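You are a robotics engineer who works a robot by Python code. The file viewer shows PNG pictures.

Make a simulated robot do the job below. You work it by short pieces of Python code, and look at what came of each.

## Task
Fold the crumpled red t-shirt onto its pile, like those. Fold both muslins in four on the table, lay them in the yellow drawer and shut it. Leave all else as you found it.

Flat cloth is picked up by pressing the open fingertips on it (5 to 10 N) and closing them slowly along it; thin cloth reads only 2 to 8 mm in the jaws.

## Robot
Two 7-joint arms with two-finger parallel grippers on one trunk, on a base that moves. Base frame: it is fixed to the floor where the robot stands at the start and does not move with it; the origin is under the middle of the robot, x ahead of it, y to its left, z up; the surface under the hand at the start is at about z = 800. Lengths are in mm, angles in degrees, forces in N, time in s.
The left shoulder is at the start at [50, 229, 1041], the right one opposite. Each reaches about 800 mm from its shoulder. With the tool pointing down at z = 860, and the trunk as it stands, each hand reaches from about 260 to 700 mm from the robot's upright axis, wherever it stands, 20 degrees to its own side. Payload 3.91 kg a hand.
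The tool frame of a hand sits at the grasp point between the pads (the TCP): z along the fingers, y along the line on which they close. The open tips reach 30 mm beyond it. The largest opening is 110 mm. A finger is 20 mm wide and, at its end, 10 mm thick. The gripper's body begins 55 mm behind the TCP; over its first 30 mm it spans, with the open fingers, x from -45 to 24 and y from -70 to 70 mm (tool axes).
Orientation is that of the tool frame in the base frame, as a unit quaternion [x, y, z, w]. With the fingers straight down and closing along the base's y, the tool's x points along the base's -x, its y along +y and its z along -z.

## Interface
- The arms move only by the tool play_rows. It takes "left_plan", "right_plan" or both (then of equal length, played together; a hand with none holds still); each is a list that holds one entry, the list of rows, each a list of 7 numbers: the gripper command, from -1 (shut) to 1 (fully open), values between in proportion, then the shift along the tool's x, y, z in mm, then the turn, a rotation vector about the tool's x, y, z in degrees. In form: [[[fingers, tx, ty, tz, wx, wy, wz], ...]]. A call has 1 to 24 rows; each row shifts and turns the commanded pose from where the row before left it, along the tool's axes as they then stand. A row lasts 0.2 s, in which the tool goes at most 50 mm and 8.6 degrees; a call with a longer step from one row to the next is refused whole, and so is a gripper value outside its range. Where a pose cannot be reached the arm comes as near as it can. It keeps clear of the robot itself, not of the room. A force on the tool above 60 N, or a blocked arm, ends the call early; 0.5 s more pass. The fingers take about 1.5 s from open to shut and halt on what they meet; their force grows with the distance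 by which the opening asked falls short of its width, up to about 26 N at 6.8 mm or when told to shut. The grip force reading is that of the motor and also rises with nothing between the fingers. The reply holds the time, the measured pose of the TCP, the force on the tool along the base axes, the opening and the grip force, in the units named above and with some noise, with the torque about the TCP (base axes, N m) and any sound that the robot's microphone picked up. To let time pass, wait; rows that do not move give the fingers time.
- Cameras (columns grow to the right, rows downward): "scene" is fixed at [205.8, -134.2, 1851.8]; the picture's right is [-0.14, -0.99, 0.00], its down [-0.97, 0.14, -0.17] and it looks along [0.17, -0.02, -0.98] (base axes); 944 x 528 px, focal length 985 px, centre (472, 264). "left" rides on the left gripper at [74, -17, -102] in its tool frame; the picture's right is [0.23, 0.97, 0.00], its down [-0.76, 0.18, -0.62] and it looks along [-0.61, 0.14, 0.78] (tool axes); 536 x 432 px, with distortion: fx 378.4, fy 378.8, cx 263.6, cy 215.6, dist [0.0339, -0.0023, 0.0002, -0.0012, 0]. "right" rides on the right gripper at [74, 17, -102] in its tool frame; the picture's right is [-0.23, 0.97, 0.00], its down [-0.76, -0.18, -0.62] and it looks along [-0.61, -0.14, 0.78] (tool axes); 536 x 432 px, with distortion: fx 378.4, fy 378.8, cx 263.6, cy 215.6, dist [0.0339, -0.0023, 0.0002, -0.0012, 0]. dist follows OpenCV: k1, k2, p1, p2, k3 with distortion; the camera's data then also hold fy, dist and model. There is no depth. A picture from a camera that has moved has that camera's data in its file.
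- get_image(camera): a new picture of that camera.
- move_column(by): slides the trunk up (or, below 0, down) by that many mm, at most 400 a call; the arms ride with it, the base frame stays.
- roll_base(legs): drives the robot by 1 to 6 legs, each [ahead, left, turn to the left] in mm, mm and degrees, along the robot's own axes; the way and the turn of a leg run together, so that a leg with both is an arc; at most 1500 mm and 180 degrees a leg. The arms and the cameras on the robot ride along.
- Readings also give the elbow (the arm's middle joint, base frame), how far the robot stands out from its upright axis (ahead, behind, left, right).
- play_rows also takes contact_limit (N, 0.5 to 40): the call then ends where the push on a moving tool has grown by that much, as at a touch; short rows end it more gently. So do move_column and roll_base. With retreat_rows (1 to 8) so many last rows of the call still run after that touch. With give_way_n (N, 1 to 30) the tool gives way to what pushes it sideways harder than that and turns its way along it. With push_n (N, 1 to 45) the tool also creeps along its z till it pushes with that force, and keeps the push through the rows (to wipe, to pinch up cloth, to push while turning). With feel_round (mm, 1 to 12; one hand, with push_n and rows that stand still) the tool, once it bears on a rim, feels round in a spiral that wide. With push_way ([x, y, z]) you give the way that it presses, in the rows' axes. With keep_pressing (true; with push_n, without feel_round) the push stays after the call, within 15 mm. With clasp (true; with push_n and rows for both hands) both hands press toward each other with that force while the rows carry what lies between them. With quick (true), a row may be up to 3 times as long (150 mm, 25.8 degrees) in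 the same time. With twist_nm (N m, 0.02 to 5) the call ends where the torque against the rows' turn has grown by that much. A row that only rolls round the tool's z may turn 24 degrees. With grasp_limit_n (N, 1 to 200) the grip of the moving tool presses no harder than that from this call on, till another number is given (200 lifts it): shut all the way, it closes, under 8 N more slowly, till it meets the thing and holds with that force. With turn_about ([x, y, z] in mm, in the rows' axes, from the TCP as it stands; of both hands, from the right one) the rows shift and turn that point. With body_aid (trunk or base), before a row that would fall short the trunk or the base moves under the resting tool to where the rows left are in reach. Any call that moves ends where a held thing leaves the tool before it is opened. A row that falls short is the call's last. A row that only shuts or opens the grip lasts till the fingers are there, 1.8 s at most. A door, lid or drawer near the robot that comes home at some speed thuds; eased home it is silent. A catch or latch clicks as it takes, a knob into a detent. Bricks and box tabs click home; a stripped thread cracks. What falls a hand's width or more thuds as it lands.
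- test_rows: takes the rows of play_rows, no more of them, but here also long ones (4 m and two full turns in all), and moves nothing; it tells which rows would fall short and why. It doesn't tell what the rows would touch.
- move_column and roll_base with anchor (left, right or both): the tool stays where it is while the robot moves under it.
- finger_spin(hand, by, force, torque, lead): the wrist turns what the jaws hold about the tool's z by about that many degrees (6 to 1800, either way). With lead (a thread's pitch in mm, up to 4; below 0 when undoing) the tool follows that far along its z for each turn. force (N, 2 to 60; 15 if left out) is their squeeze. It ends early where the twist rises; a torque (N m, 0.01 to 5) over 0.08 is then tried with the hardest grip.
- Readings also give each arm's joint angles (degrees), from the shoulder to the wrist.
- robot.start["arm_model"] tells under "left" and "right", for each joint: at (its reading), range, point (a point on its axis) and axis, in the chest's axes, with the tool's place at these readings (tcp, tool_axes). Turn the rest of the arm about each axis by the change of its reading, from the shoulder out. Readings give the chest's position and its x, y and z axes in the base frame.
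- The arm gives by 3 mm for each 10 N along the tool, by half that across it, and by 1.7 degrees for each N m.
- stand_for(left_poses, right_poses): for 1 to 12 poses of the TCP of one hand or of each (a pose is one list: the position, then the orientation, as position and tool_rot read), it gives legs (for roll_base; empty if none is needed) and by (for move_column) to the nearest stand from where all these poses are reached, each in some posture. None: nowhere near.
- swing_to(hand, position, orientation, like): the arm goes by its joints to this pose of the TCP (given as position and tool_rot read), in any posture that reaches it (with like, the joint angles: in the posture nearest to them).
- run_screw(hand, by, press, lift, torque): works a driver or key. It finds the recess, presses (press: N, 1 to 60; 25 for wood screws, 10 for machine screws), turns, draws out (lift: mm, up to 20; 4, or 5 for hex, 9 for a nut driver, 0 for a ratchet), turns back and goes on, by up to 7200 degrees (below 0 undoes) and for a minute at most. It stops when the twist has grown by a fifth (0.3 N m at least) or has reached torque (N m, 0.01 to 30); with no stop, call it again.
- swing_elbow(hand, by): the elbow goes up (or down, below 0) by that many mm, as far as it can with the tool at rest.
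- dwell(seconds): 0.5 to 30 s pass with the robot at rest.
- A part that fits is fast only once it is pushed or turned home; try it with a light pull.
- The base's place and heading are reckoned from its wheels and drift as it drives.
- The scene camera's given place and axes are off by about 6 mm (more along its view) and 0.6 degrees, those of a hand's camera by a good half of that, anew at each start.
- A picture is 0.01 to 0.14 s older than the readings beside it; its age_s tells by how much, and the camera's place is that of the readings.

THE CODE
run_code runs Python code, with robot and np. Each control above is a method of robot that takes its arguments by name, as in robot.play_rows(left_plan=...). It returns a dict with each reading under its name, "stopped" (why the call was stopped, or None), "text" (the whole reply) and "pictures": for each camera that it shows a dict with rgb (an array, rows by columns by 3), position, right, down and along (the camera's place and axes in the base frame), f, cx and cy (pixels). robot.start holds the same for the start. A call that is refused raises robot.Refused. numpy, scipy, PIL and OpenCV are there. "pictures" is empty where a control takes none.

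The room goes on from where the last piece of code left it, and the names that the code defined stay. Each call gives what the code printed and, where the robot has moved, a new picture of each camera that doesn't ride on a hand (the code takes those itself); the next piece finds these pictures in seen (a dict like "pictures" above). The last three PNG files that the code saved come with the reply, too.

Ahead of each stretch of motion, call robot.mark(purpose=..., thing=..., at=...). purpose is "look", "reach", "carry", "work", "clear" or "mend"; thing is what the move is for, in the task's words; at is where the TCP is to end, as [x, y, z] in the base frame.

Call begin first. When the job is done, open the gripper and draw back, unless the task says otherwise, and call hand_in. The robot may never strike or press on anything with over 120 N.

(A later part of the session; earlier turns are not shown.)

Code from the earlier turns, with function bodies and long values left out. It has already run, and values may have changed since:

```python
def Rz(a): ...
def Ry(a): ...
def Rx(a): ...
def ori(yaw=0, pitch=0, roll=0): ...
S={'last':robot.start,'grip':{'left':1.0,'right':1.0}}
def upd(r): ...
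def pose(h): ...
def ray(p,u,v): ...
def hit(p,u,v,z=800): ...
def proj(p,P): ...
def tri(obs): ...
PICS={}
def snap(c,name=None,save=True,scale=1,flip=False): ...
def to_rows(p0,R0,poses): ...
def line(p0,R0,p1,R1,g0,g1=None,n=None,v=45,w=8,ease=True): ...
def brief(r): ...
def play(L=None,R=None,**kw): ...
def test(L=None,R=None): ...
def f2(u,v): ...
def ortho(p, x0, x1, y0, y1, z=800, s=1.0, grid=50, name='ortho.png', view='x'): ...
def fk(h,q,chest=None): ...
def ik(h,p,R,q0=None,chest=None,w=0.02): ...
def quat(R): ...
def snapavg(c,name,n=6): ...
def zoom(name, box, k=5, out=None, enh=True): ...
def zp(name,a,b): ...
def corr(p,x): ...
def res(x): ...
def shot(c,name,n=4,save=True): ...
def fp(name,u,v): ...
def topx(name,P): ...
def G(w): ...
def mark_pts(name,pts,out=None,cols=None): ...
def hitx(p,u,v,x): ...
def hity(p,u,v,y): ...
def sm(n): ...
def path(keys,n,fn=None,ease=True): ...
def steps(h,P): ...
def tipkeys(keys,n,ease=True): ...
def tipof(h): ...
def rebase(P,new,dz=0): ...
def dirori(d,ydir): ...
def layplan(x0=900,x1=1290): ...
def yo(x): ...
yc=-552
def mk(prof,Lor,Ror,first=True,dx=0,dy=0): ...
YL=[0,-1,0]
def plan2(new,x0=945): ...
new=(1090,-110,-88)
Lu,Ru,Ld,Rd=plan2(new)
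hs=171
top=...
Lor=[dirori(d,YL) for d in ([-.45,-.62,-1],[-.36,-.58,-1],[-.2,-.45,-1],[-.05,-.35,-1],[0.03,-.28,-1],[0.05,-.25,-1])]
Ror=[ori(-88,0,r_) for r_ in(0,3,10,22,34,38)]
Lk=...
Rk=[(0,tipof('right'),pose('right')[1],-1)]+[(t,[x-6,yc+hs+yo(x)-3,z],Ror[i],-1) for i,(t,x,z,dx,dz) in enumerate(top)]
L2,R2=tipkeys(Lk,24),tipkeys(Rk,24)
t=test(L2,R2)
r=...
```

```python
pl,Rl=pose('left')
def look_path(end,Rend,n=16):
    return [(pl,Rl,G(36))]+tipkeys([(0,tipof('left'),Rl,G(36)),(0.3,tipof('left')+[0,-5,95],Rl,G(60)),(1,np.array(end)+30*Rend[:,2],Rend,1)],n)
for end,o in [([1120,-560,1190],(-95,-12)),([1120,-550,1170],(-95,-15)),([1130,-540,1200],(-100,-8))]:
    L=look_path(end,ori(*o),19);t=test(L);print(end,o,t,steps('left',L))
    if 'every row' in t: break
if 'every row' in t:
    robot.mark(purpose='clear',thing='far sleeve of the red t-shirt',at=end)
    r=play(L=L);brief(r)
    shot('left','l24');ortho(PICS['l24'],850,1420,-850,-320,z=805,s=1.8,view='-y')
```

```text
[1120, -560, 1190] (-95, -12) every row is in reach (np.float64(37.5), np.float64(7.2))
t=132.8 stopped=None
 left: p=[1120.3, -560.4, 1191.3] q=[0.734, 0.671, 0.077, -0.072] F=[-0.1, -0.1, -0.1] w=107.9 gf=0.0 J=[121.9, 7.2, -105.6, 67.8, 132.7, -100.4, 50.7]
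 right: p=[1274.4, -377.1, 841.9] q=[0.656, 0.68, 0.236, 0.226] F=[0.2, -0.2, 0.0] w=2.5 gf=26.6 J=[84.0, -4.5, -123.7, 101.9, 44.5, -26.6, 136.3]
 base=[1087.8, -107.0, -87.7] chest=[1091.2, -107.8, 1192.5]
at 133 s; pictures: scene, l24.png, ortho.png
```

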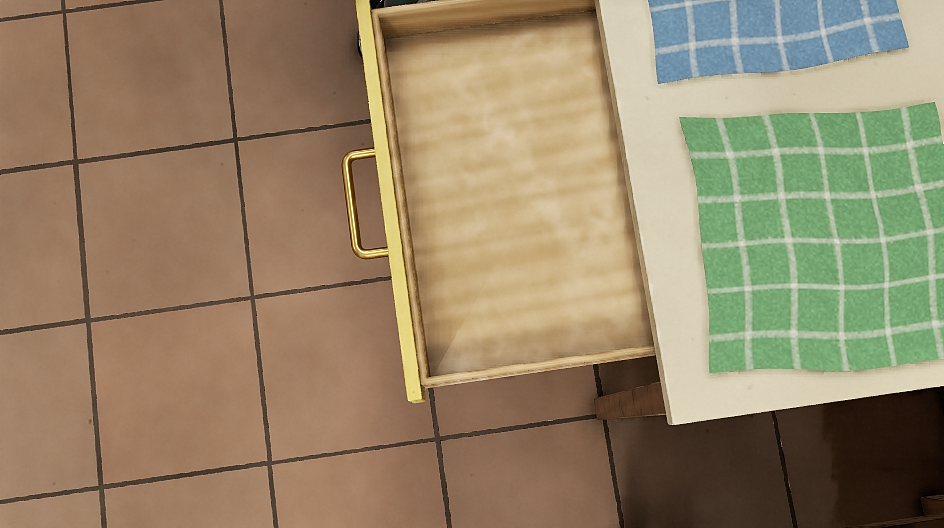

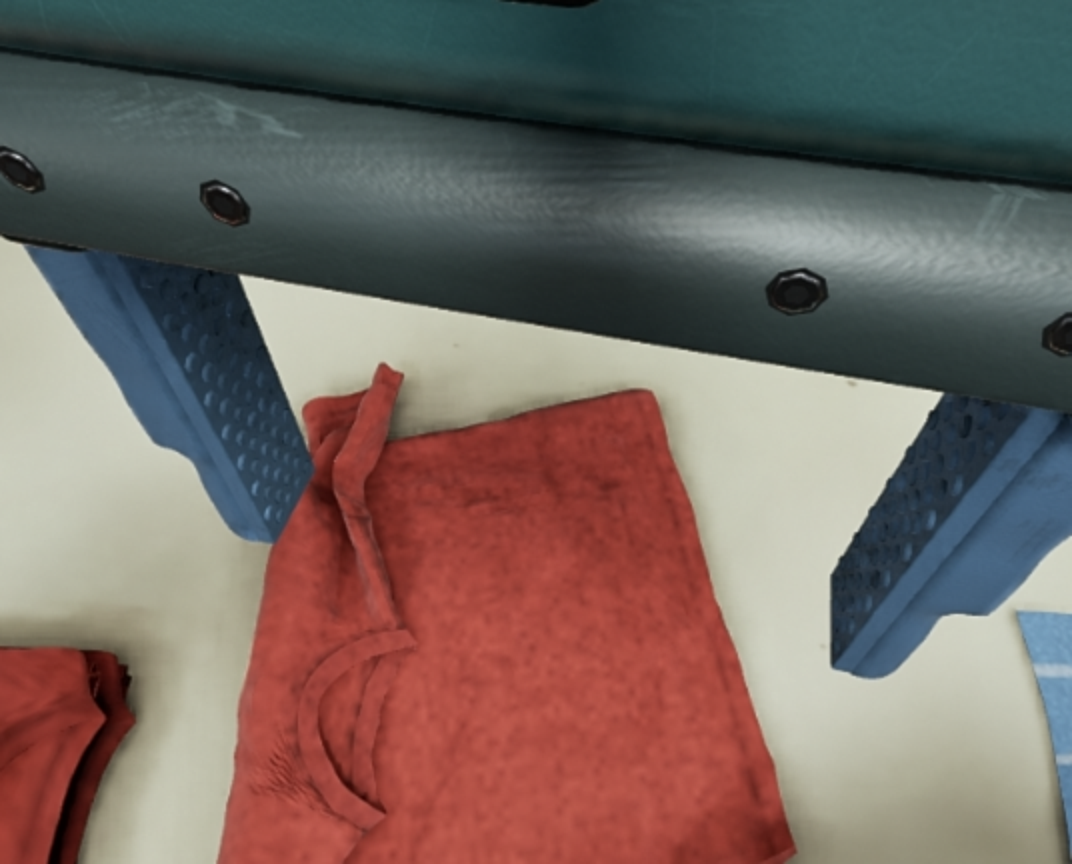

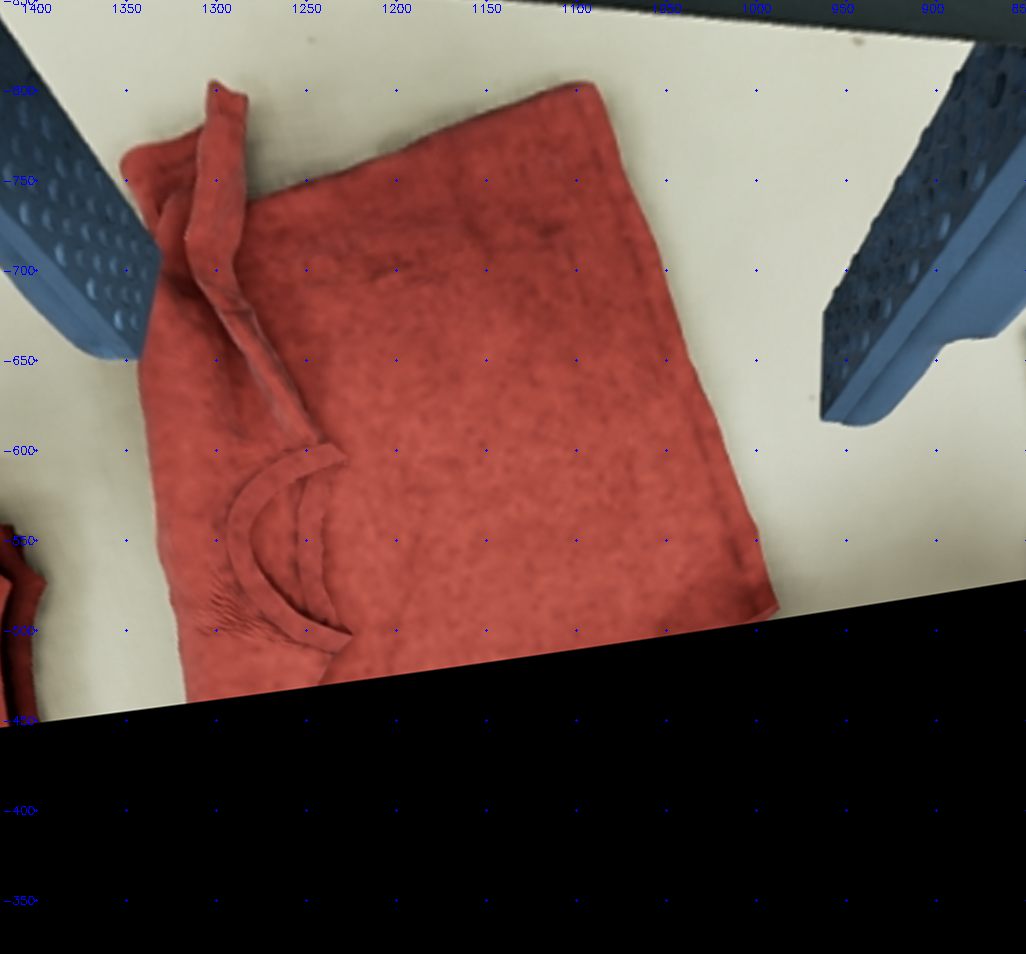

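```python
for n,a,b in [('fold near',(44,738),(118,409)),('fold far',(134,480),(310,416)),('collar near',(346,787),(88,603)),('neck near',(390,715),(143,622)),('neck far',(421,558),(280,617)),('eye',(228,564),(257,484))]:
    X,e=tri([fp('l2',*a),fp('l15',*b)]);print(n,X,np.round(e,1))
print('far collar corner',hit(*fp('l2',398,499),835))
for n,a,b in [('neck top',(390,715),(216,510)),('neck mid',(402,716),(281,522))]:
    X,e=tri([fp('l2',*a),fp('r23',*b)]);print(n,X,np.round(e,1))
zoom('l24',(560,360,860,864),3)
```

```text
fold near [1591.2 -372.3  842.4] [1.5 1.5]
fold far [1631.5 -540.7  810. ] [2.4 2.4]
collar near [1404.2 -387.4  834. ] [1.8 1.8]
neck near [1390.7 -429.4  831.5] [0.4 0.4]
neck far [1407.1 -530.7  807.4] [1.7 1.7]
eye [1532.2 -497.2  823.2] [2.8 2.8]
far collar corner [1425.2 -560.3  835. ]
neck top [1392.  -428.1  829.3] [1.2 1.2]
neck mid [1388.9 -428.6  810.3] [0.9 0.9]
at 133 s; pictures: z_l24.png
```

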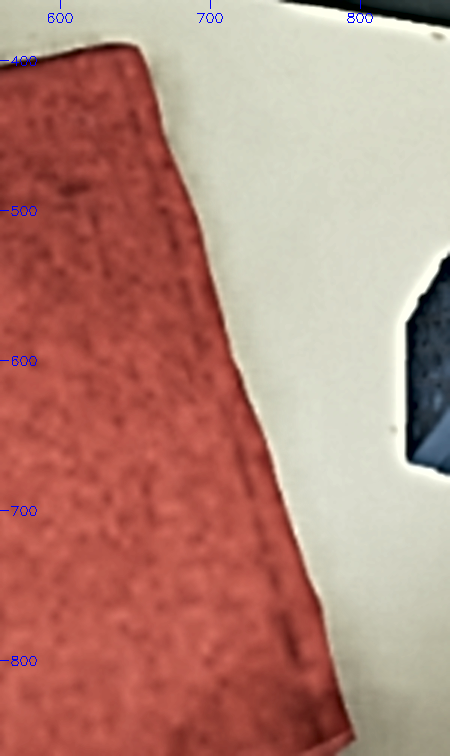

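```python
pr,Rr=pose('right');pl,Rl=pose('left')
RL=ori(-109,32);RR=ori(-71,0)
R=[(pr,Rr,G(34))]+tipkeys([(0,tipof('right'),Rr,G(34)),(0.3,tipof('right')+[-35,-5,75],ori(-86,0,32),G(50)),(1,[995,-470,935],RR,G(70))],15)
L=[(pl,Rl,1)]+tipkeys([(0,tipof('left'),Rl,1),(1,[1112,-755,890],RL,G(70))],15)
t=test(L,R);print(t,steps('left',L),steps('right',R))
if 'every row' in t:
    robot.mark(purpose='reach',thing='hem corners of the red t-shirt',at=[1000,-520,830])
    r=play(L=L,R=R);brief(r)
    shot('left','l25');shot('right','r25')
```

```text
every row is in reach (np.float64(25.0), np.float64(3.4)) (np.float64(37.9), np.float64(3.8))
t=137.1 stopped=None
 left: p=[1117.8, -739.9, 914.8] q=[0.782, 0.559, -0.222, 0.16] F=[-0.3, 0.0, 0.1] w=69.5 gf=0.2 J=[95.7, 4.8, -125.4, 64.5, 85.3, -37.1, 49.3]
 right: p=[994.1, -469.1, 965.5] q=[0.581, 0.814, 0.0, 0.001] F=[0.3, -0.1, 0.1] w=70.8 gf=0.0 J=[117.5, 28.6, -127.6, 122.0, 100.0, -58.2, 65.8]
 base=[1087.8, -107.0, -87.7] chest=[1091.2, -108.0, 1191.6]
at 137 s; pictures: scene, l25.png, r25.png
```

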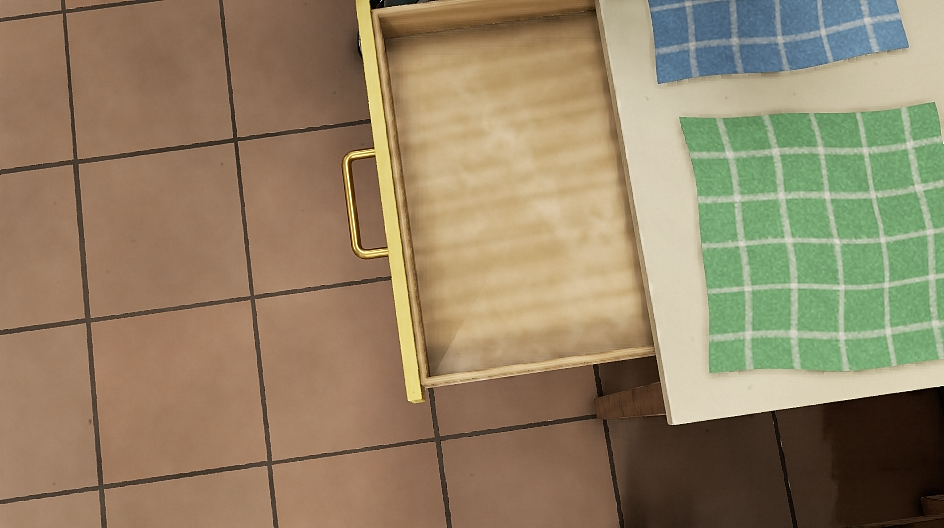

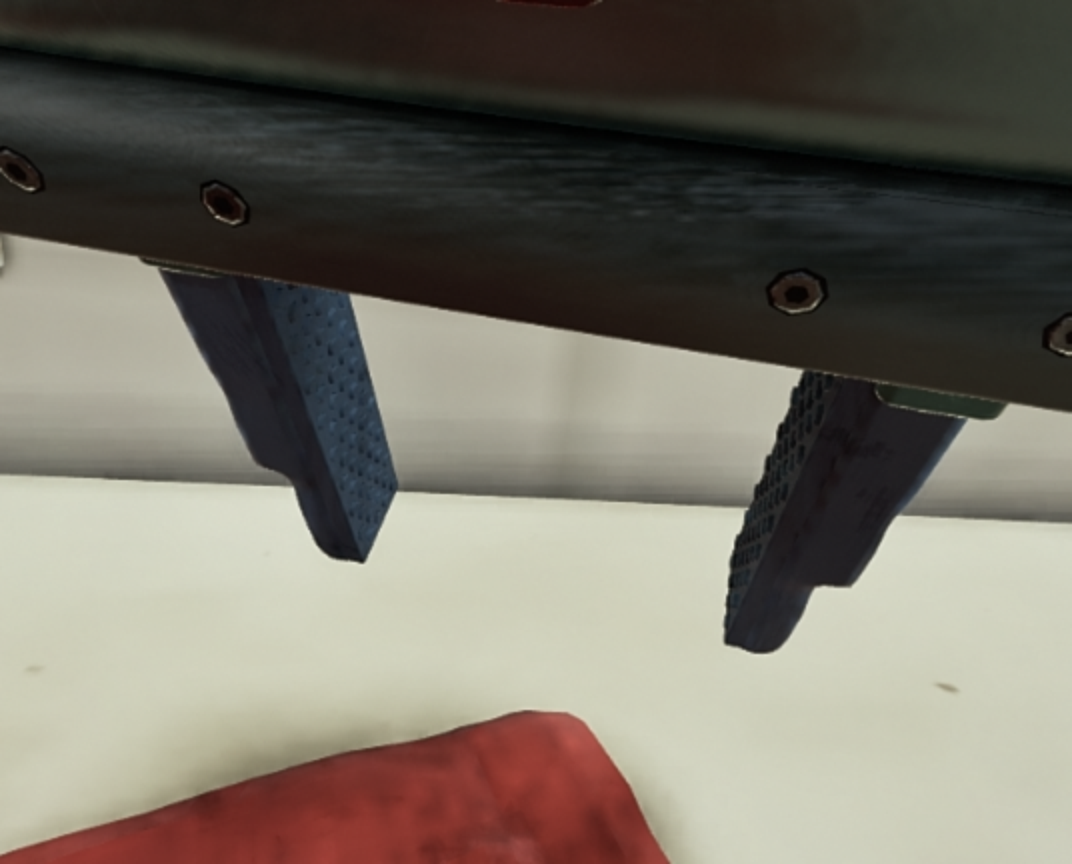

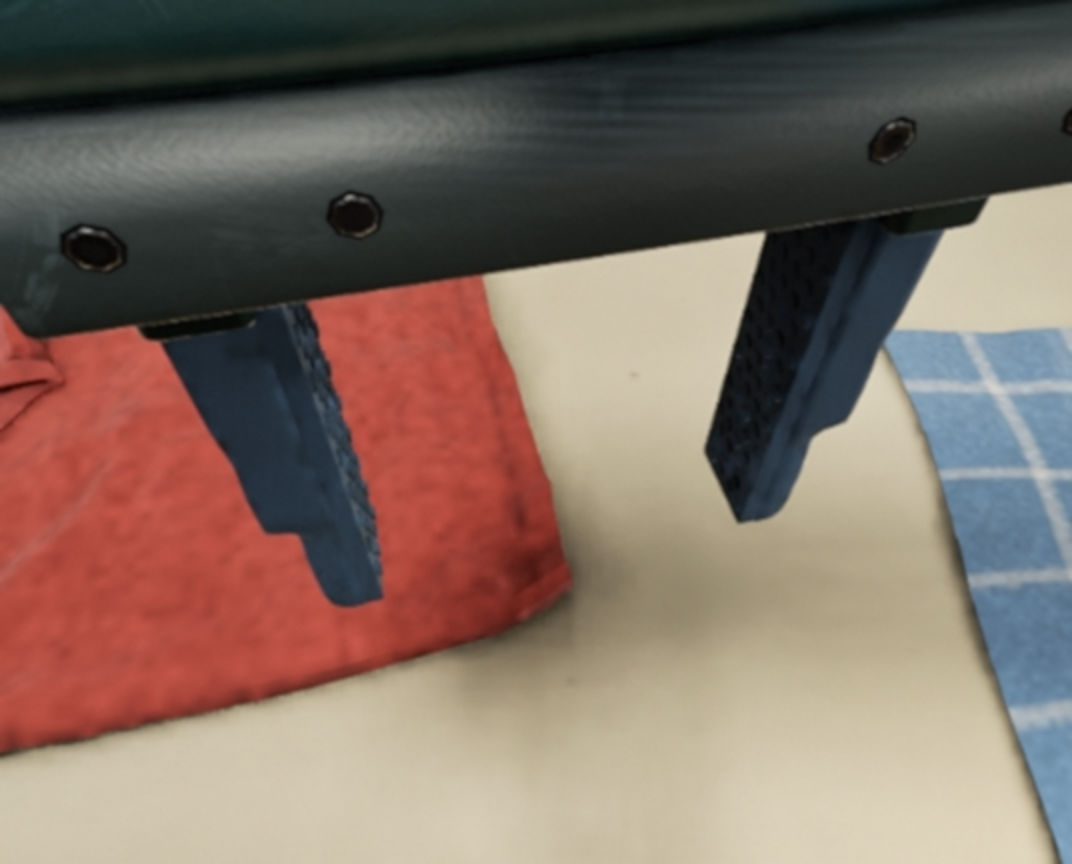

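```python
print(tri([fp('l25',575,714),fp('l24',652,391)]))
print('spot',tri([fp('l25',947,687),fp('l24',851,382)]))
print('spot R',tri([fp('r25',634,374),fp('l24',823,647)]))
print(tri([fp('r25',571,578),fp('l24',794,850)]))
for z in(802,812): print(z,hit(*fp('l25',575,714),z),hit(*fp('l25',668,860),z),hit(*fp('l25',5,856),z),'|',hit(*fp('r25',570,590),z),hit(*fp('r25',482,277),z),hit(*fp('r25',3,752),z))
```

```text
(array([1090.1, -798.1,  814.6]), [np.float64(0.5940152925725455), np.float64(0.5940152925727415)])
spot (array([ 942.2, -832.7,  798.9]), [np.float64(0.30957961125024785), np.float64(0.30957961124981703)])
spot R (array([ 970.7, -627.8,  809.4]), [np.float64(0.3435569557500172), np.float64(0.34355695574983036)])
(array([ 992.2, -513.4,  823.6]), [np.float64(1.0078341479015496), np.float64(1.0078341479015047)])
802 [1085.3 -812.2  802. ] [1070.5 -760.9  802. ] [1222.9 -767.   802. ] | [ 991.7 -520.1  802. ] [1052.7 -696.2  802. ] [1173.2 -444.1  802. ]
812 [1088.8 -800.7  812. ] [1074.8 -752.5  812. ] [1217.8 -758.3  812. ] | [ 991.5 -515.1  812. ] [1050.2 -684.5  812. ] [1166.2 -442.   812. ]
at 137 s; pictures: none, as the robot has not moved
```

```python
def pinch(hands,w,n_wait=6,n_close=8,force=6,**kw):
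    rows=[[G(w),0,0,0,0,0,0]]*n_wait+[[float(G(w*(1-(i+1)/n_close))),0,0,0,0,0,0] for i in range(n_close)]+[[-1,0,0,0,0,0,0]]*2
    for h in hands: S['grip'][h]=-1
    return upd(robot.play_rows(**{h+'_plan':[rows] for h in hands},push_n=force,**kw))
L=tipkeys([(0,tipof('left'),RL,G(70)),(0.7,[1102,-774,832],RL,G(48)),(1,[1101,-776,813],RL,G(46))],7)
R=tipkeys([(0,tipof('right'),RR,G(70)),(0.7,[1018,-524,836],RR,G(48)),(1,[1019,-525,808],RR,G(46))],7)
t=test(L,R);print(t)
if 'every row' in t:
    r=play(L=L,R=R);brief(r)
    robot.mark(purpose='work',thing='hem corners of the red t-shirt: pinch',at=[1019,-525,830])
    r=pinch(['left','right'],46);brief(r);print(tipof('left'),tipof('right'))
    shot('left','l26');shot('right','r26')
```

```text
every row is in reach
t=139.0 stopped=None
 left: p=[1105.8, -761.2, 838.4] q=[0.784, 0.556, -0.225, 0.161] F=[-0.5, 0.0, -0.2] w=47.7 gf=0.1 J=[81.7, -2.8, -123.7, 43.6, 87.8, -33.3, 37.6]
 right: p=[1019.5, -525.2, 837.6] q=[0.581, 0.814, 0.0, -0.003] F=[0.2, 0.1, 0.4] w=44.7 gf=0.1 J=[93.7, 20.6, -126.2, 99.4, 87.8, -55.4, 61.5]
 base=[1087.8, -107.0, -87.7] chest=[1091.0, -107.9, 1192.7]
t=148.6 stopped=None
 left: p=[1102.7, -767.1, 832.5] q=[0.782, 0.556, -0.23, 0.161] F=[-0.7, 1.3, 6.6] w=3.6 gf=25.7 J=[79.2, -4.5, -121.8, 38.4, 89.0, -33.1, 33.6]
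 right: p=[1019.4, -525.3, 833.4] q=[0.581, 0.814, -0.002, 0.002] F=[-0.9, -1.3, 5.8] w=6.3 gf=4.5 J=[93.0, 20.7, -126.2, 99.2, 86.7, -54.8, 61.9]
 base=[1087.8, -107.0, -87.7] chest=[1091.0, -107.0, 1192.4]
[1097.3 -782.3  807.2] [1019.4 -525.5  803.4]
at 149 s; pictures: scene, l26.png, r26.png
```

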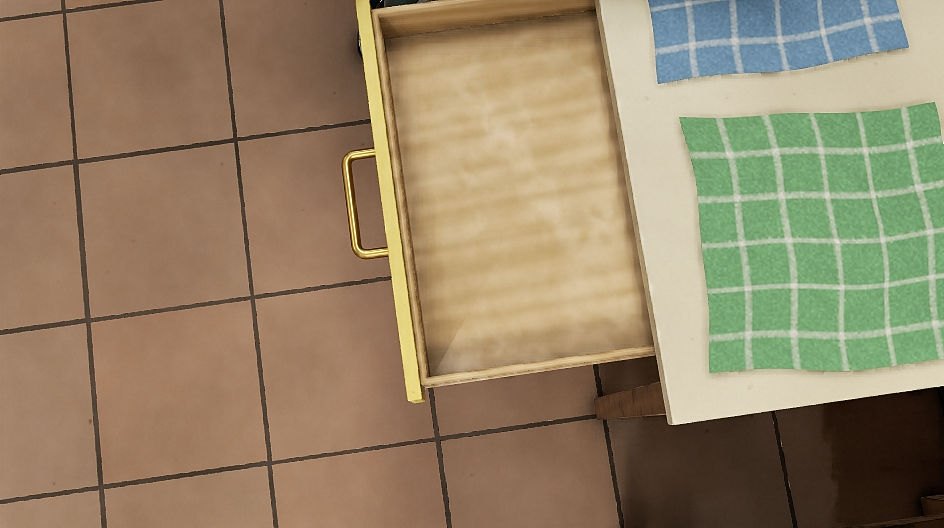

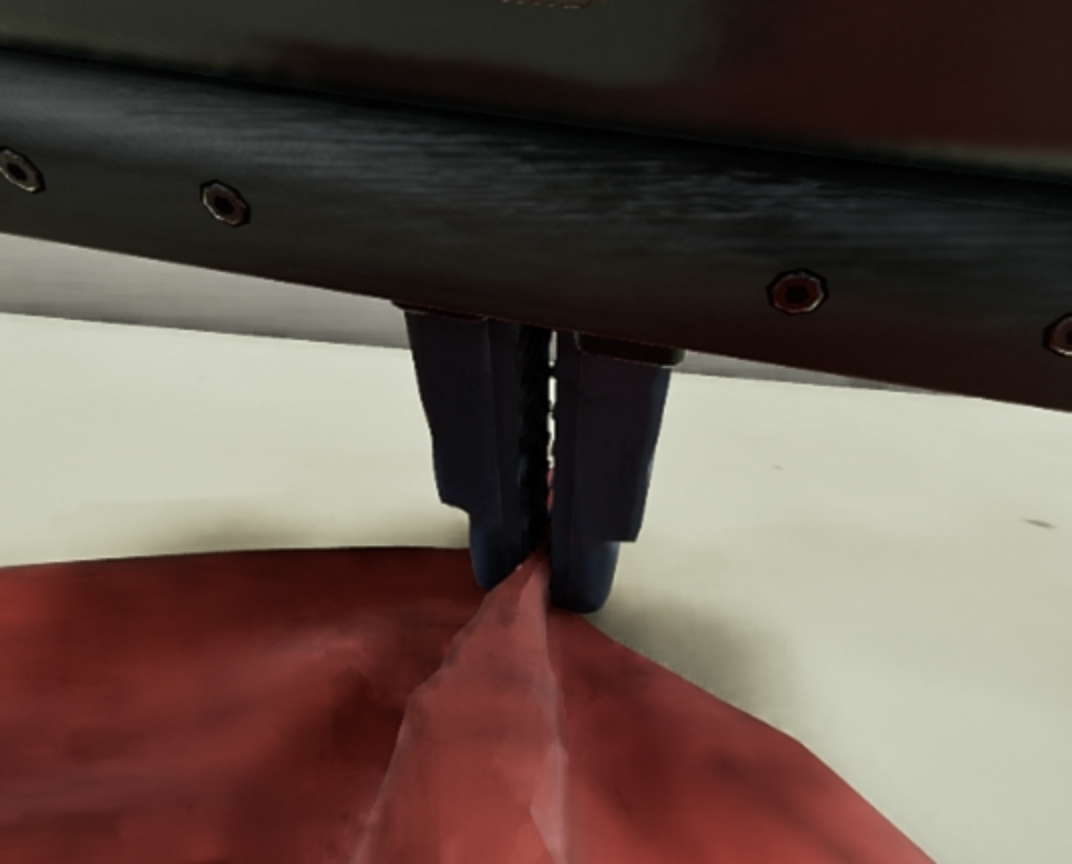

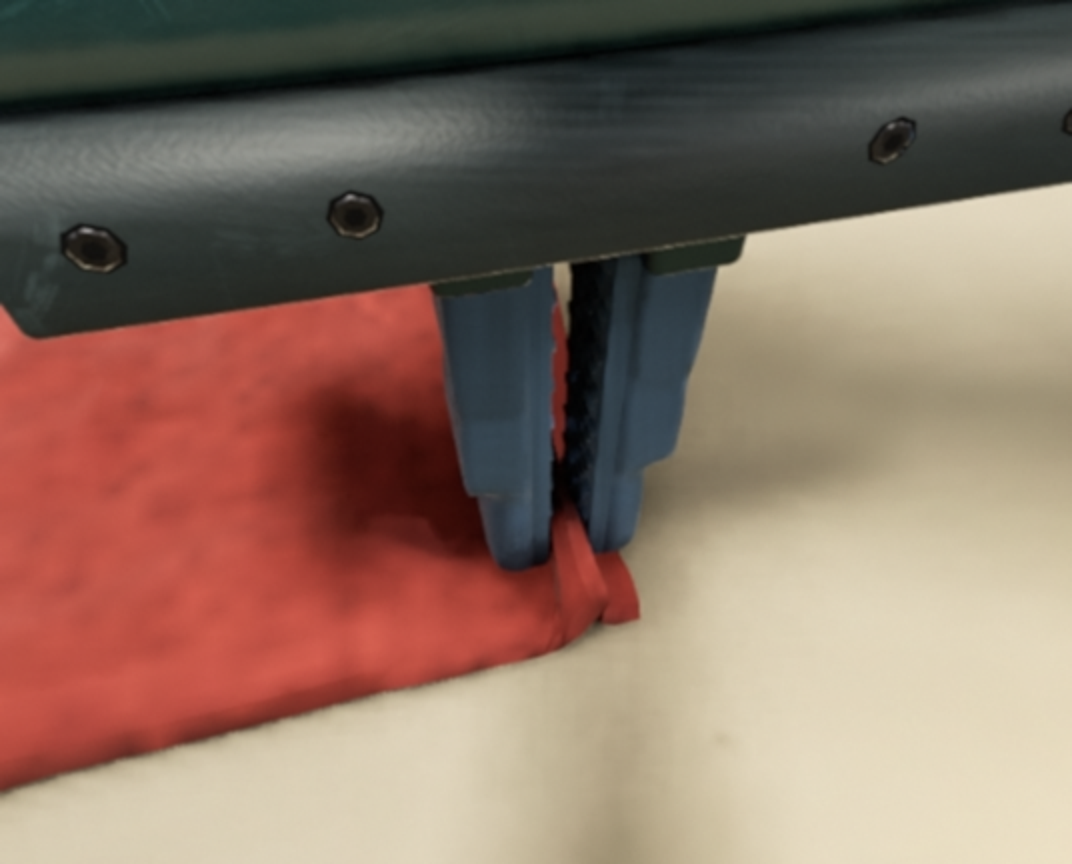

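```python
yc=-545;hs=133
def LR(x,z,ylo=0): return [x+5,yc-hs+yo(x)+ylo,z],[x-5,yc+hs+yo(x)+ylo,z]
def planH(xt=1325):
    tl,tr=tipof('left'),tipof('right')
    Lu=[(0,tl,pose('left')[1],-1),(0.15,tl+[8,12,55],ori(-109,32),-1),(0.5,[1180,-715,1060],ori(-105,30),-1),(0.8,LR(1255,1225)[0],ori(-100,30),-1),(1,LR(xt,1230)[0],ori(-98,30),-1)]
    Ru=[(0,tr,pose('right')[1],-1),(0.15,tr+[14,12,57],ori(-72,0,3),-1),(0.5,[1140,-452,1060],ori(-80,0,25),-1),(0.8,LR(1255,1225)[1],ori(-88,0,48),-1),(1,LR(xt,1230)[1],ori(-88,0,58),-1)]
    prof=[(0,xt,1230),(0.1,xt-5,1190),(0.22,xt-45,1140),(0.45,xt-165,1030),(0.70,xt-290,915),(0.90,935,835),(1,915,816)]
    Lo=[ori(-98,30),ori(-98,30),ori(-100,28),ori(-108,28),ori(-116,30),ori(-122,34),ori(-123,35)]
    Ro=[ori(-88,0,a_) for a_ in(58,55,48,28,8,0,0)]
    Ld=[(t,LR(x,z)[0],Lo[i],-1) for i,(t,x,z) in enumerate(prof)];Rd=[(t,LR(x,z)[1],Ro[i],-1) for i,(t,x,z) in enumerate(prof)]
    return tipkeys(Lu,20),tipkeys(Ru,20),tipkeys(Ld,24),tipkeys(Rd,24)
Lu,Ru,Ld,Rd=planH()
print(steps('left',Lu+Ld),steps('right',Ru+Rd));print(test(Lu+Ld,Ru+Rd))
print([round(np.linalg.norm(l[0]+30*l[1][:,2]-r_[0]-30*r_[1][:,2])) for l,r_ in zip(Lu,Ru)])
```

```text
(np.float64(42.0), np.float64(1.6)) (np.float64(42.9), np.float64(4.4))
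every row is in reach
[268, 268, 267, 266, 266, 266, 266, 266, 266, 266, 266, 266, 266, 266, 266, 266, 266, 266, 266, 266]
at 149 s; pictures: scene
```

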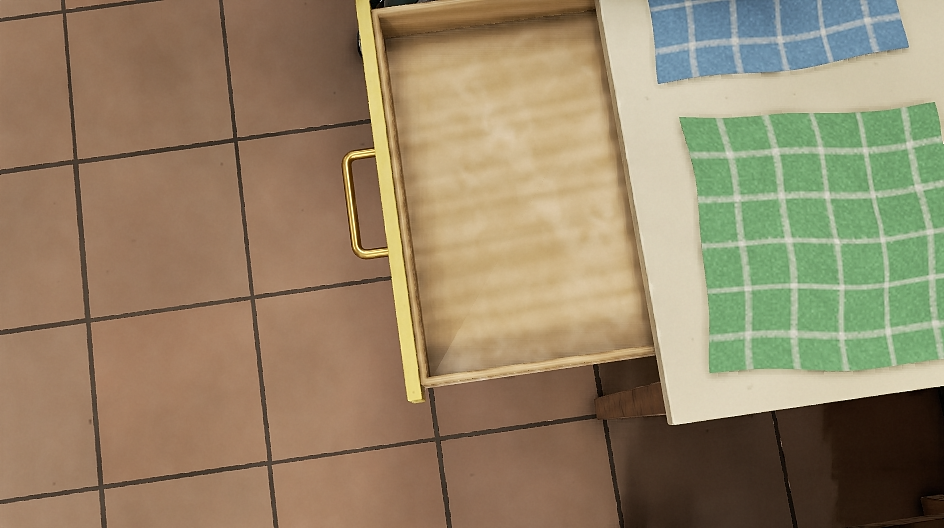

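```python
robot.mark(purpose='work',thing='red t-shirt: lift by the hem to hang straight',at=Ru[-1][0].tolist())
r=play(L=Lu,R=Ru);r=upd(robot.dwell(seconds=1.5));brief(r)
shot('left','l27',n=2);shot('right','r27',n=2)
```

```text
t=154.6 stopped=None
 left: p=[1331.1, -657.8, 1254.0] q=[0.73, 0.633, -0.194, 0.169] F=[-0.4, 0.2, -0.5] w=3.6 gf=26.2 J=[133.9, 40.5, -113.1, 85.9, 106.1, -74.2, 31.7]
 right: p=[1294.7, -407.0, 1242.4] q=[0.608, 0.63, 0.35, 0.332] F=[-0.1, -0.1, -0.3] w=3.6 gf=26.3 J=[120.1, 11.1, -89.6, 106.7, 112.2, -30.2, 99.8]
 base=[1087.8, -107.0, -87.7] chest=[1091.0, -108.1, 1191.9]
at 155 s; pictures: scene, l27.png, r27.png
```

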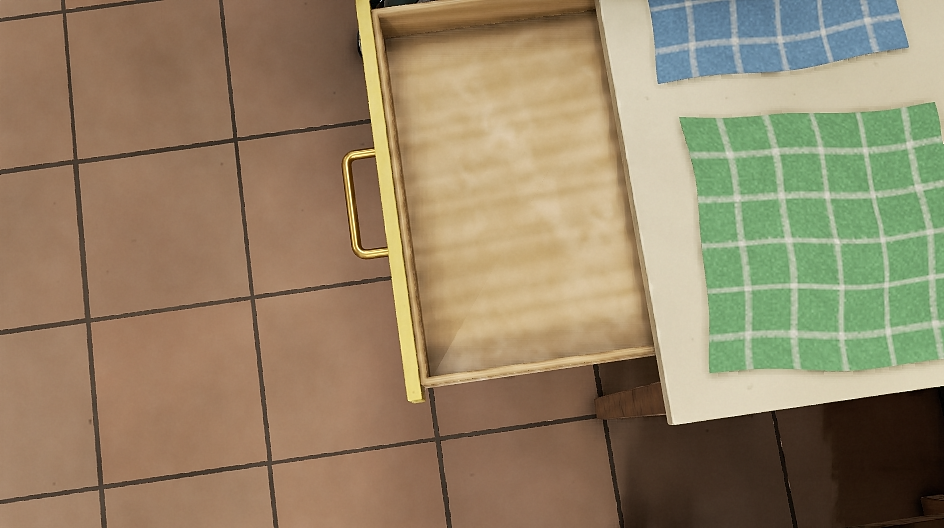

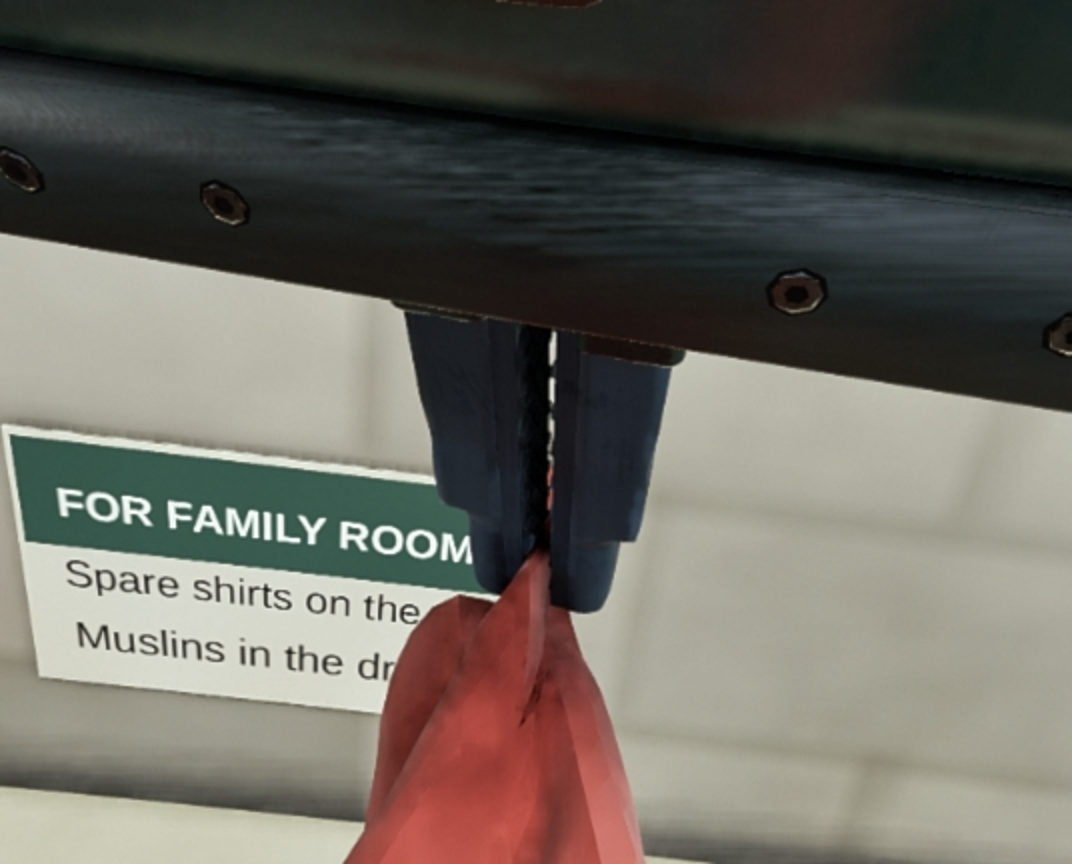

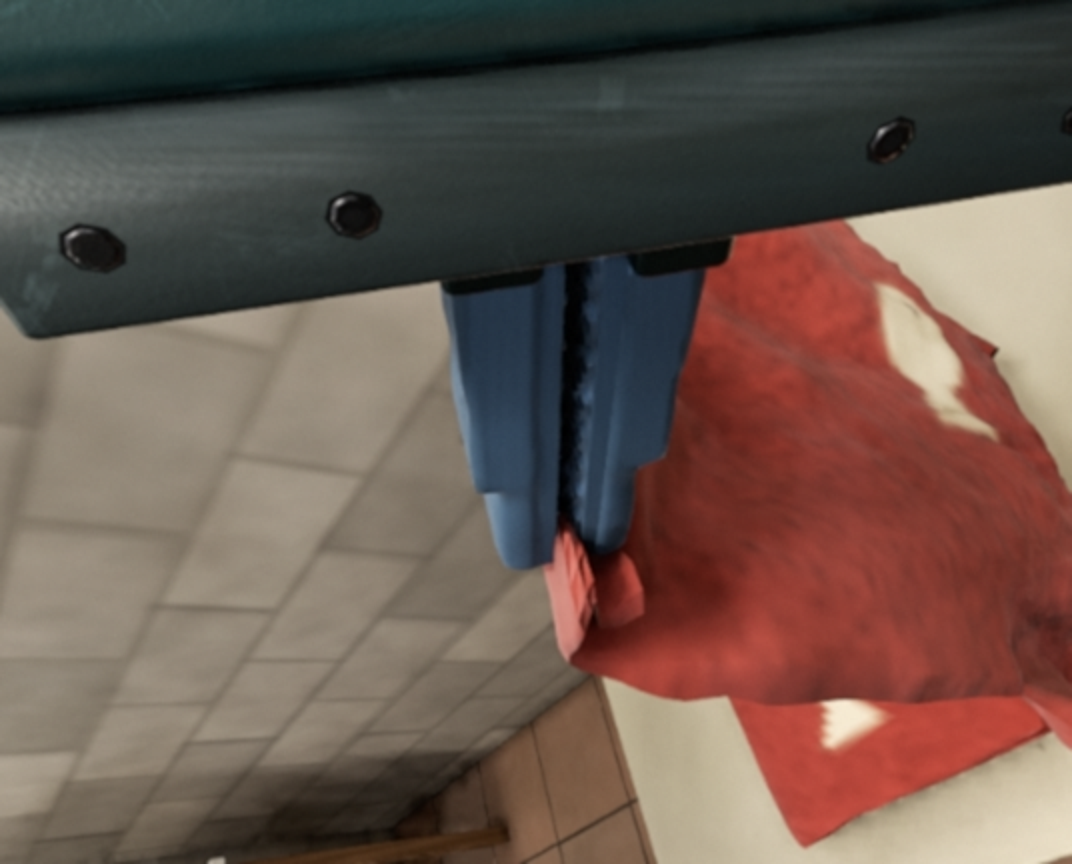

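```python
print([hitx(*fp('r27',996,350),x) for x in(1310,1325,1340,1355)])
robot.mark(purpose='work',thing='red t-shirt: lay it flat, print down',at=Rd[-1][0].tolist())
r=play(L=Ld,R=Rd);brief(r)
shot('left','l28',n=2);shot('right','r28',n=2)
```

```text
[array([1310. , -538.7,  924.5]), array([1325. , -572.1,  861.4]), array([1340. , -605.6,  798.3]), array([1355. , -639.1,  735.3])]
t=160.2 stopped=None
 left: p=[930.6, -669.6, 840.1] q=[0.838, 0.457, -0.26, 0.144] F=[-0.4, 0.5, -0.2] w=3.6 gf=26.0 J=[77.6, -17.9, -117.6, 45.5, 70.5, -37.3, 47.5]
 right: p=[911.8, -417.8, 845.1] q=[0.695, 0.719, -0.001, 0.001] F=[0.1, -0.2, 0.2] w=3.4 gf=26.1 J=[89.7, 48.9, -125.9, 128.8, 65.0, -62.8, 86.5]
 base=[1087.8, -107.0, -87.7] chest=[1091.2, -108.1, 1192.8]
at 160 s; pictures: scene, l28.png, r28.png
```

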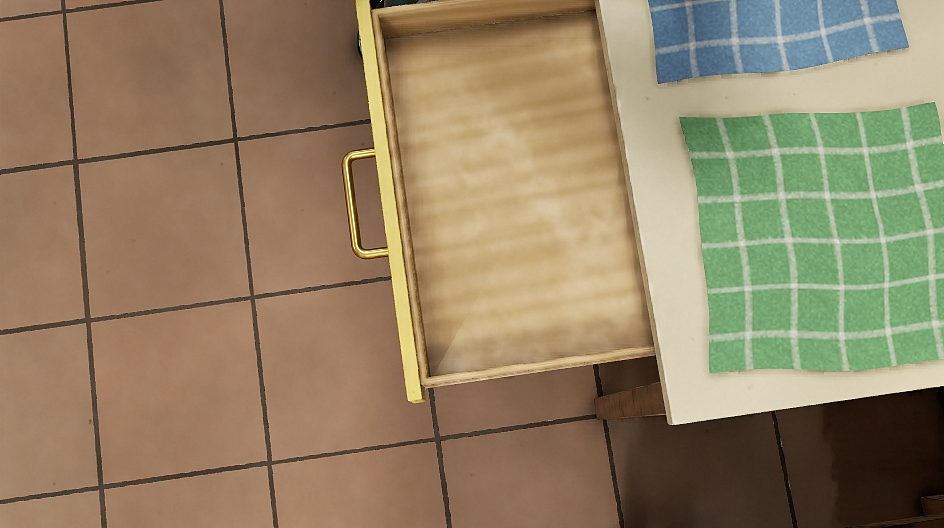

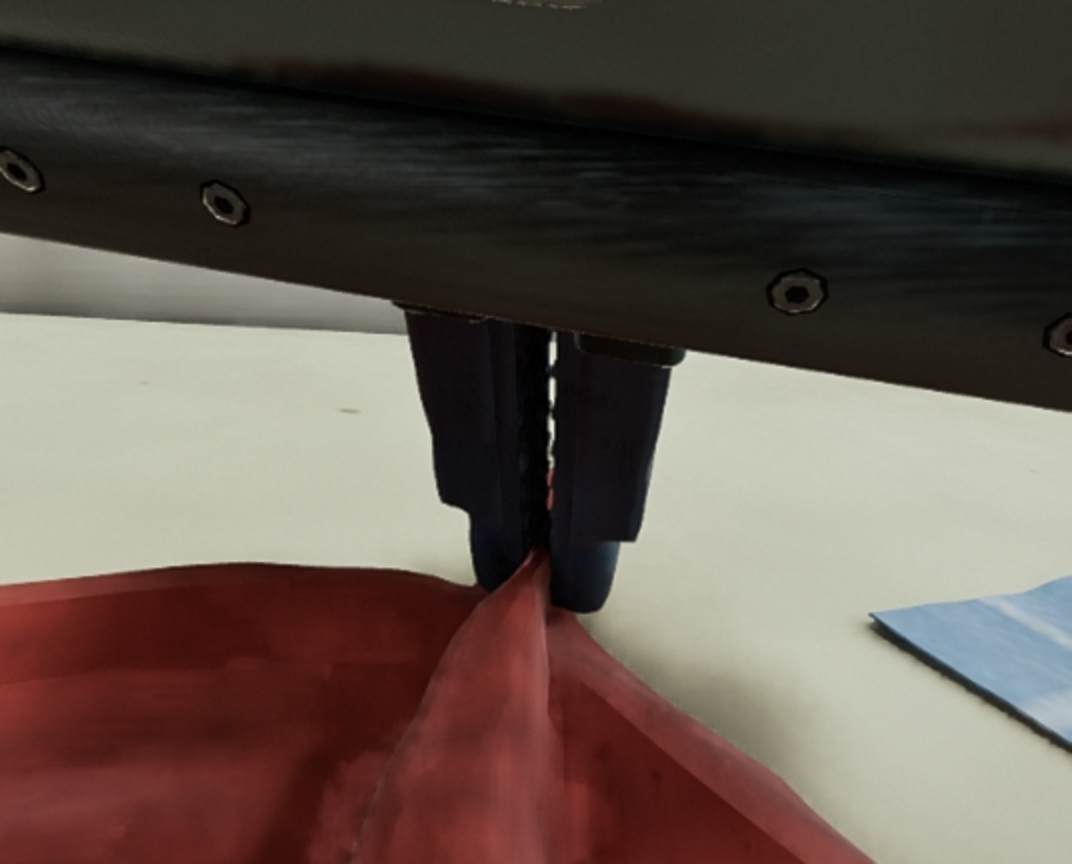

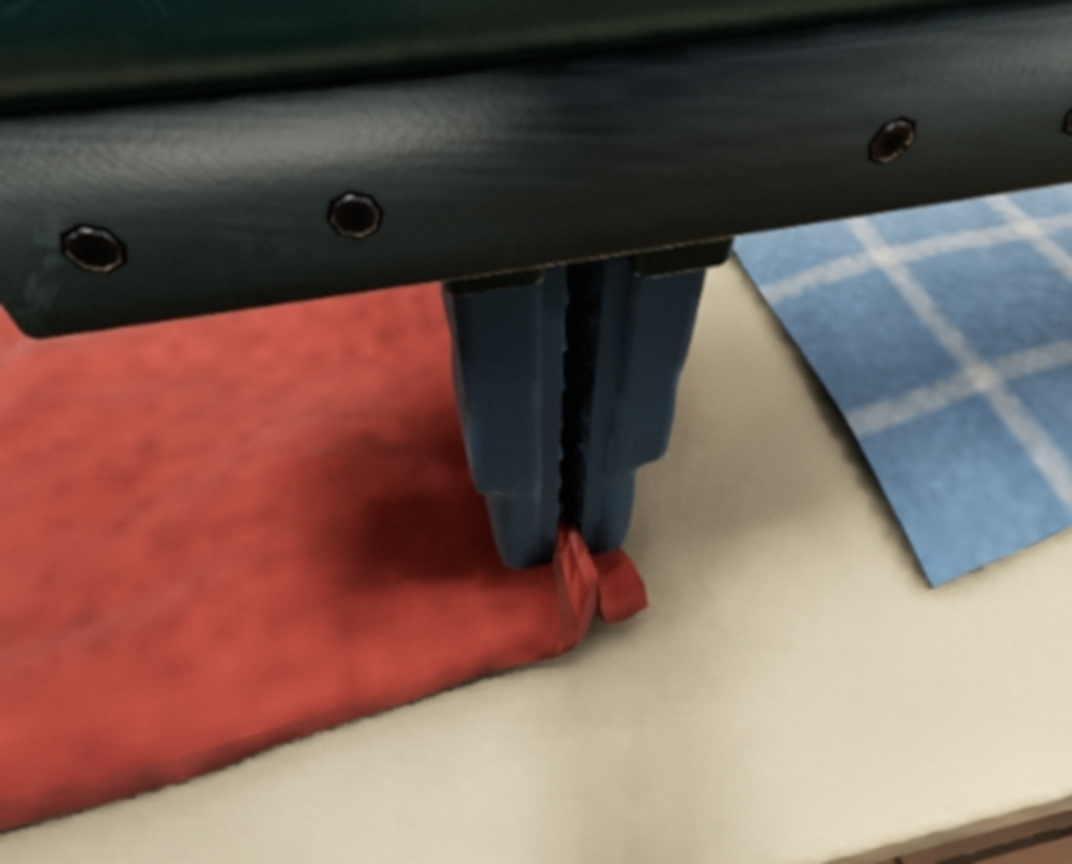

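```python
pl,Rl=pose('left');Rend=ori(-92,-16);end=np.array([1150,-520,1190.])
L=[(pl+[0,0,-4],Rl,G(20)),(pl+[0,0,-4],Rl,G(42))]+tipkeys([(0,tipof('left')+[0,0,-4],Rl,G(42)),(0.22,tipof('left')+[15,15,60],Rl,G(55)),(1,end+30*Rend[:,2],Rend,1)],16)
t=test(L);print(t,steps('left',L))
if 'every row' in t:
    robot.mark(purpose='reach',thing='near sleeve of the red t-shirt',at=[1240,-380,830])
    r=play(L=L);brief(r)
    shot('left','l29');ortho(PICS['l29'],850,1420,-850,-280,z=805,s=1.8,view='-y')
```

```text
every row is in reach (np.float64(42.0), np.float64(5.2))
t=164.7 stopped=None
 left: p=[1150.7, -520.4, 1188.9] q=[0.714, 0.687, 0.099, -0.095] F=[-0.6, 0.6, -0.2] w=107.9 gf=0.1 J=[113.8, 16.9, -90.7, 80.7, 126.1, -106.9, 64.4]
 right: p=[911.7, -418.8, 845.0] q=[0.695, 0.719, -0.001, 0.001] F=[0.4, -0.1, 0.1] w=3.4 gf=25.9 J=[89.7, 48.9, -125.8, 128.7, 65.2, -62.8, 86.3]
 base=[1087.8, -107.0, -87.7] chest=[1090.9, -108.2, 1192.5]
at 165 s; pictures: scene, l29.png, ortho.png
```

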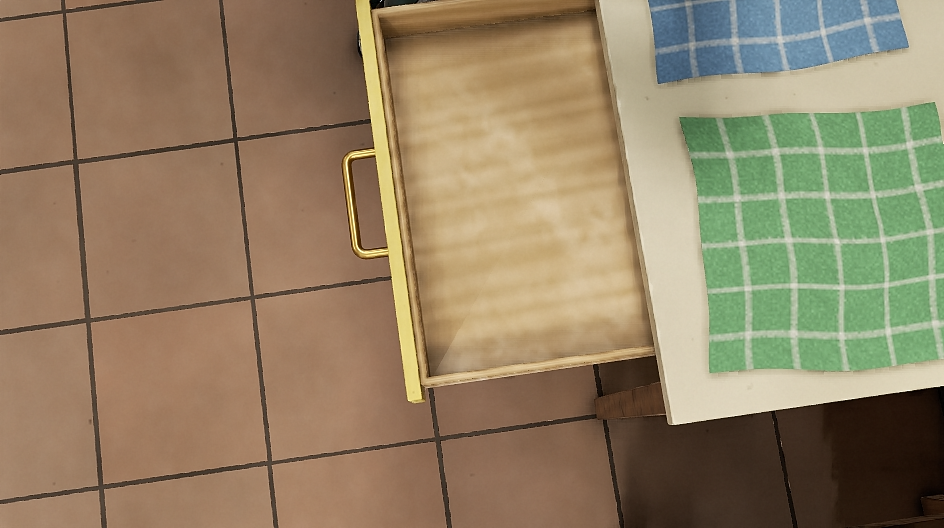

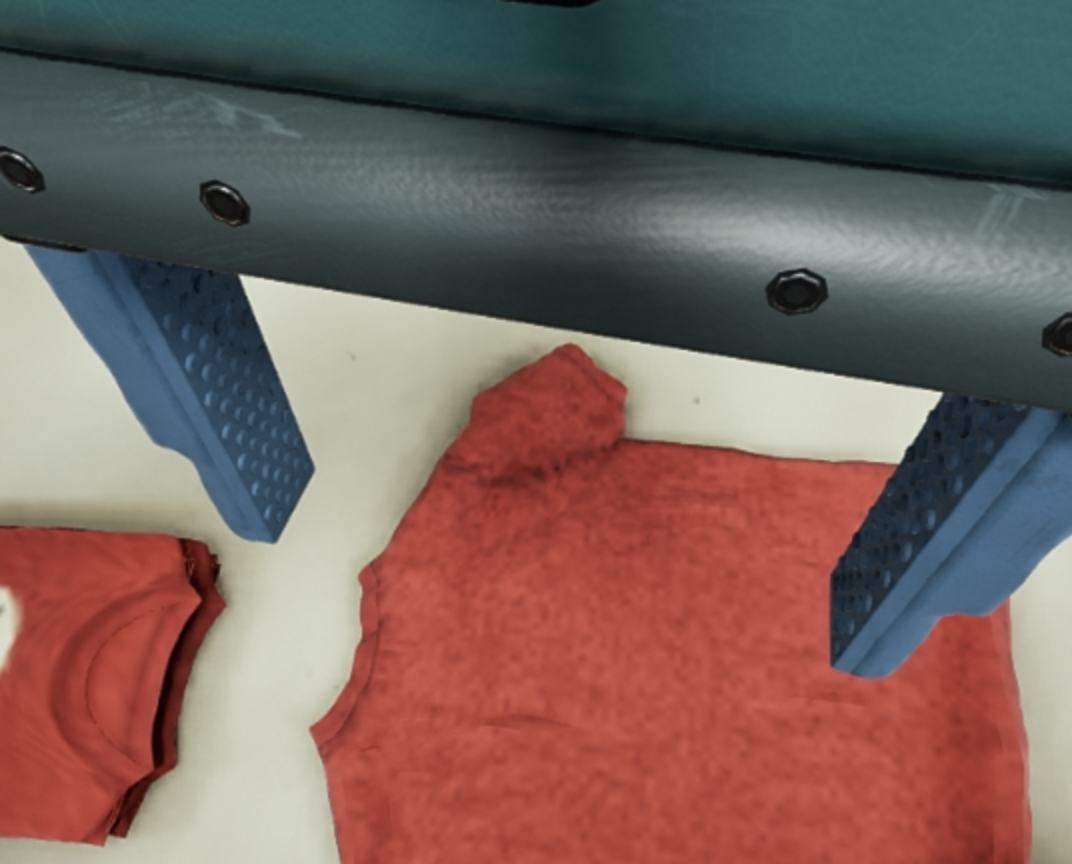

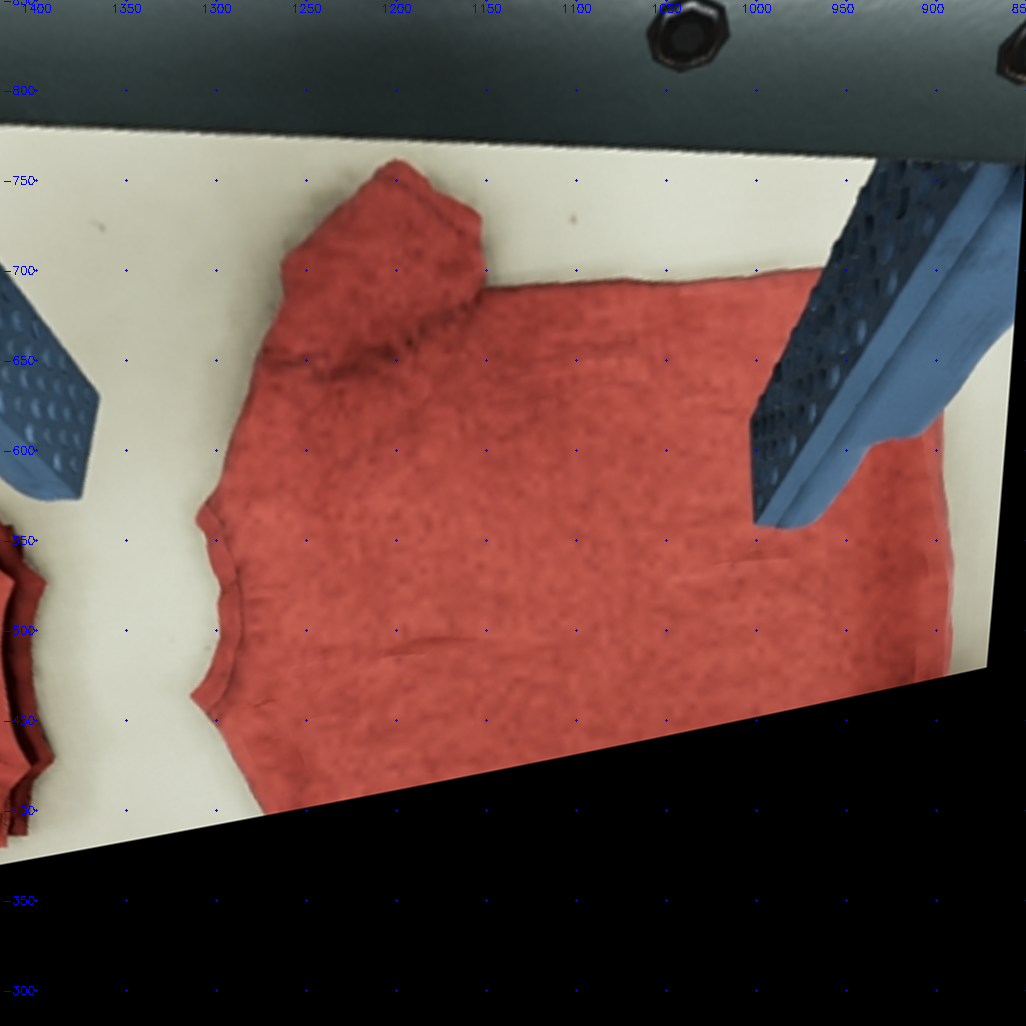

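```python
O=np.array([893,-552.]);ax=np.array([np.cos(np.radians(5.5)),np.sin(np.radians(5.5))]);lat=np.array([-ax[1],ax[0]])
def SW(s,t,z): return np.r_[O+s*ax+t*lat,z]
def WS(P): d=np.array(P)[:2]-O;return np.array([d@ax,d@lat])
Rg=ori(-88,0,-42)
L=tipkeys([(0,tipof('left'),pose('left')[1],1),(1,[1275,-345,895],Rg,G(70))],13)
t=test(L);print(t,steps('left',L))
if 'every row' in t:
    r=play(L=L);brief(r)
    shot('left','l30');ortho(PICS['l30'],1050,1400,-550,-250,z=803,s=3,view='-y')
```

```text
every row is in reach (np.float64(31.4), np.float64(4.0))
t=167.6 stopped=None
 left: p=[1294.5, -342.6, 916.8] q=[0.647, 0.673, -0.257, -0.252] F=[-0.1, 0.1, -0.4] w=69.9 gf=0.1 J=[70.4, 88.6, -105.4, 138.6, 100.6, -38.1, 31.1]
 right: p=[911.8, -418.7, 844.9] q=[0.695, 0.719, -0.001, 0.001] F=[0.4, -0.2, 0.2] w=3.4 gf=26.1 J=[89.7, 48.9, -125.8, 128.7, 65.2, -62.8, 86.3]
 base=[1087.8, -107.0, -87.7] chest=[1091.1, -108.0, 1192.3]
at 168 s; pictures: scene, l30.png, ortho.png
```

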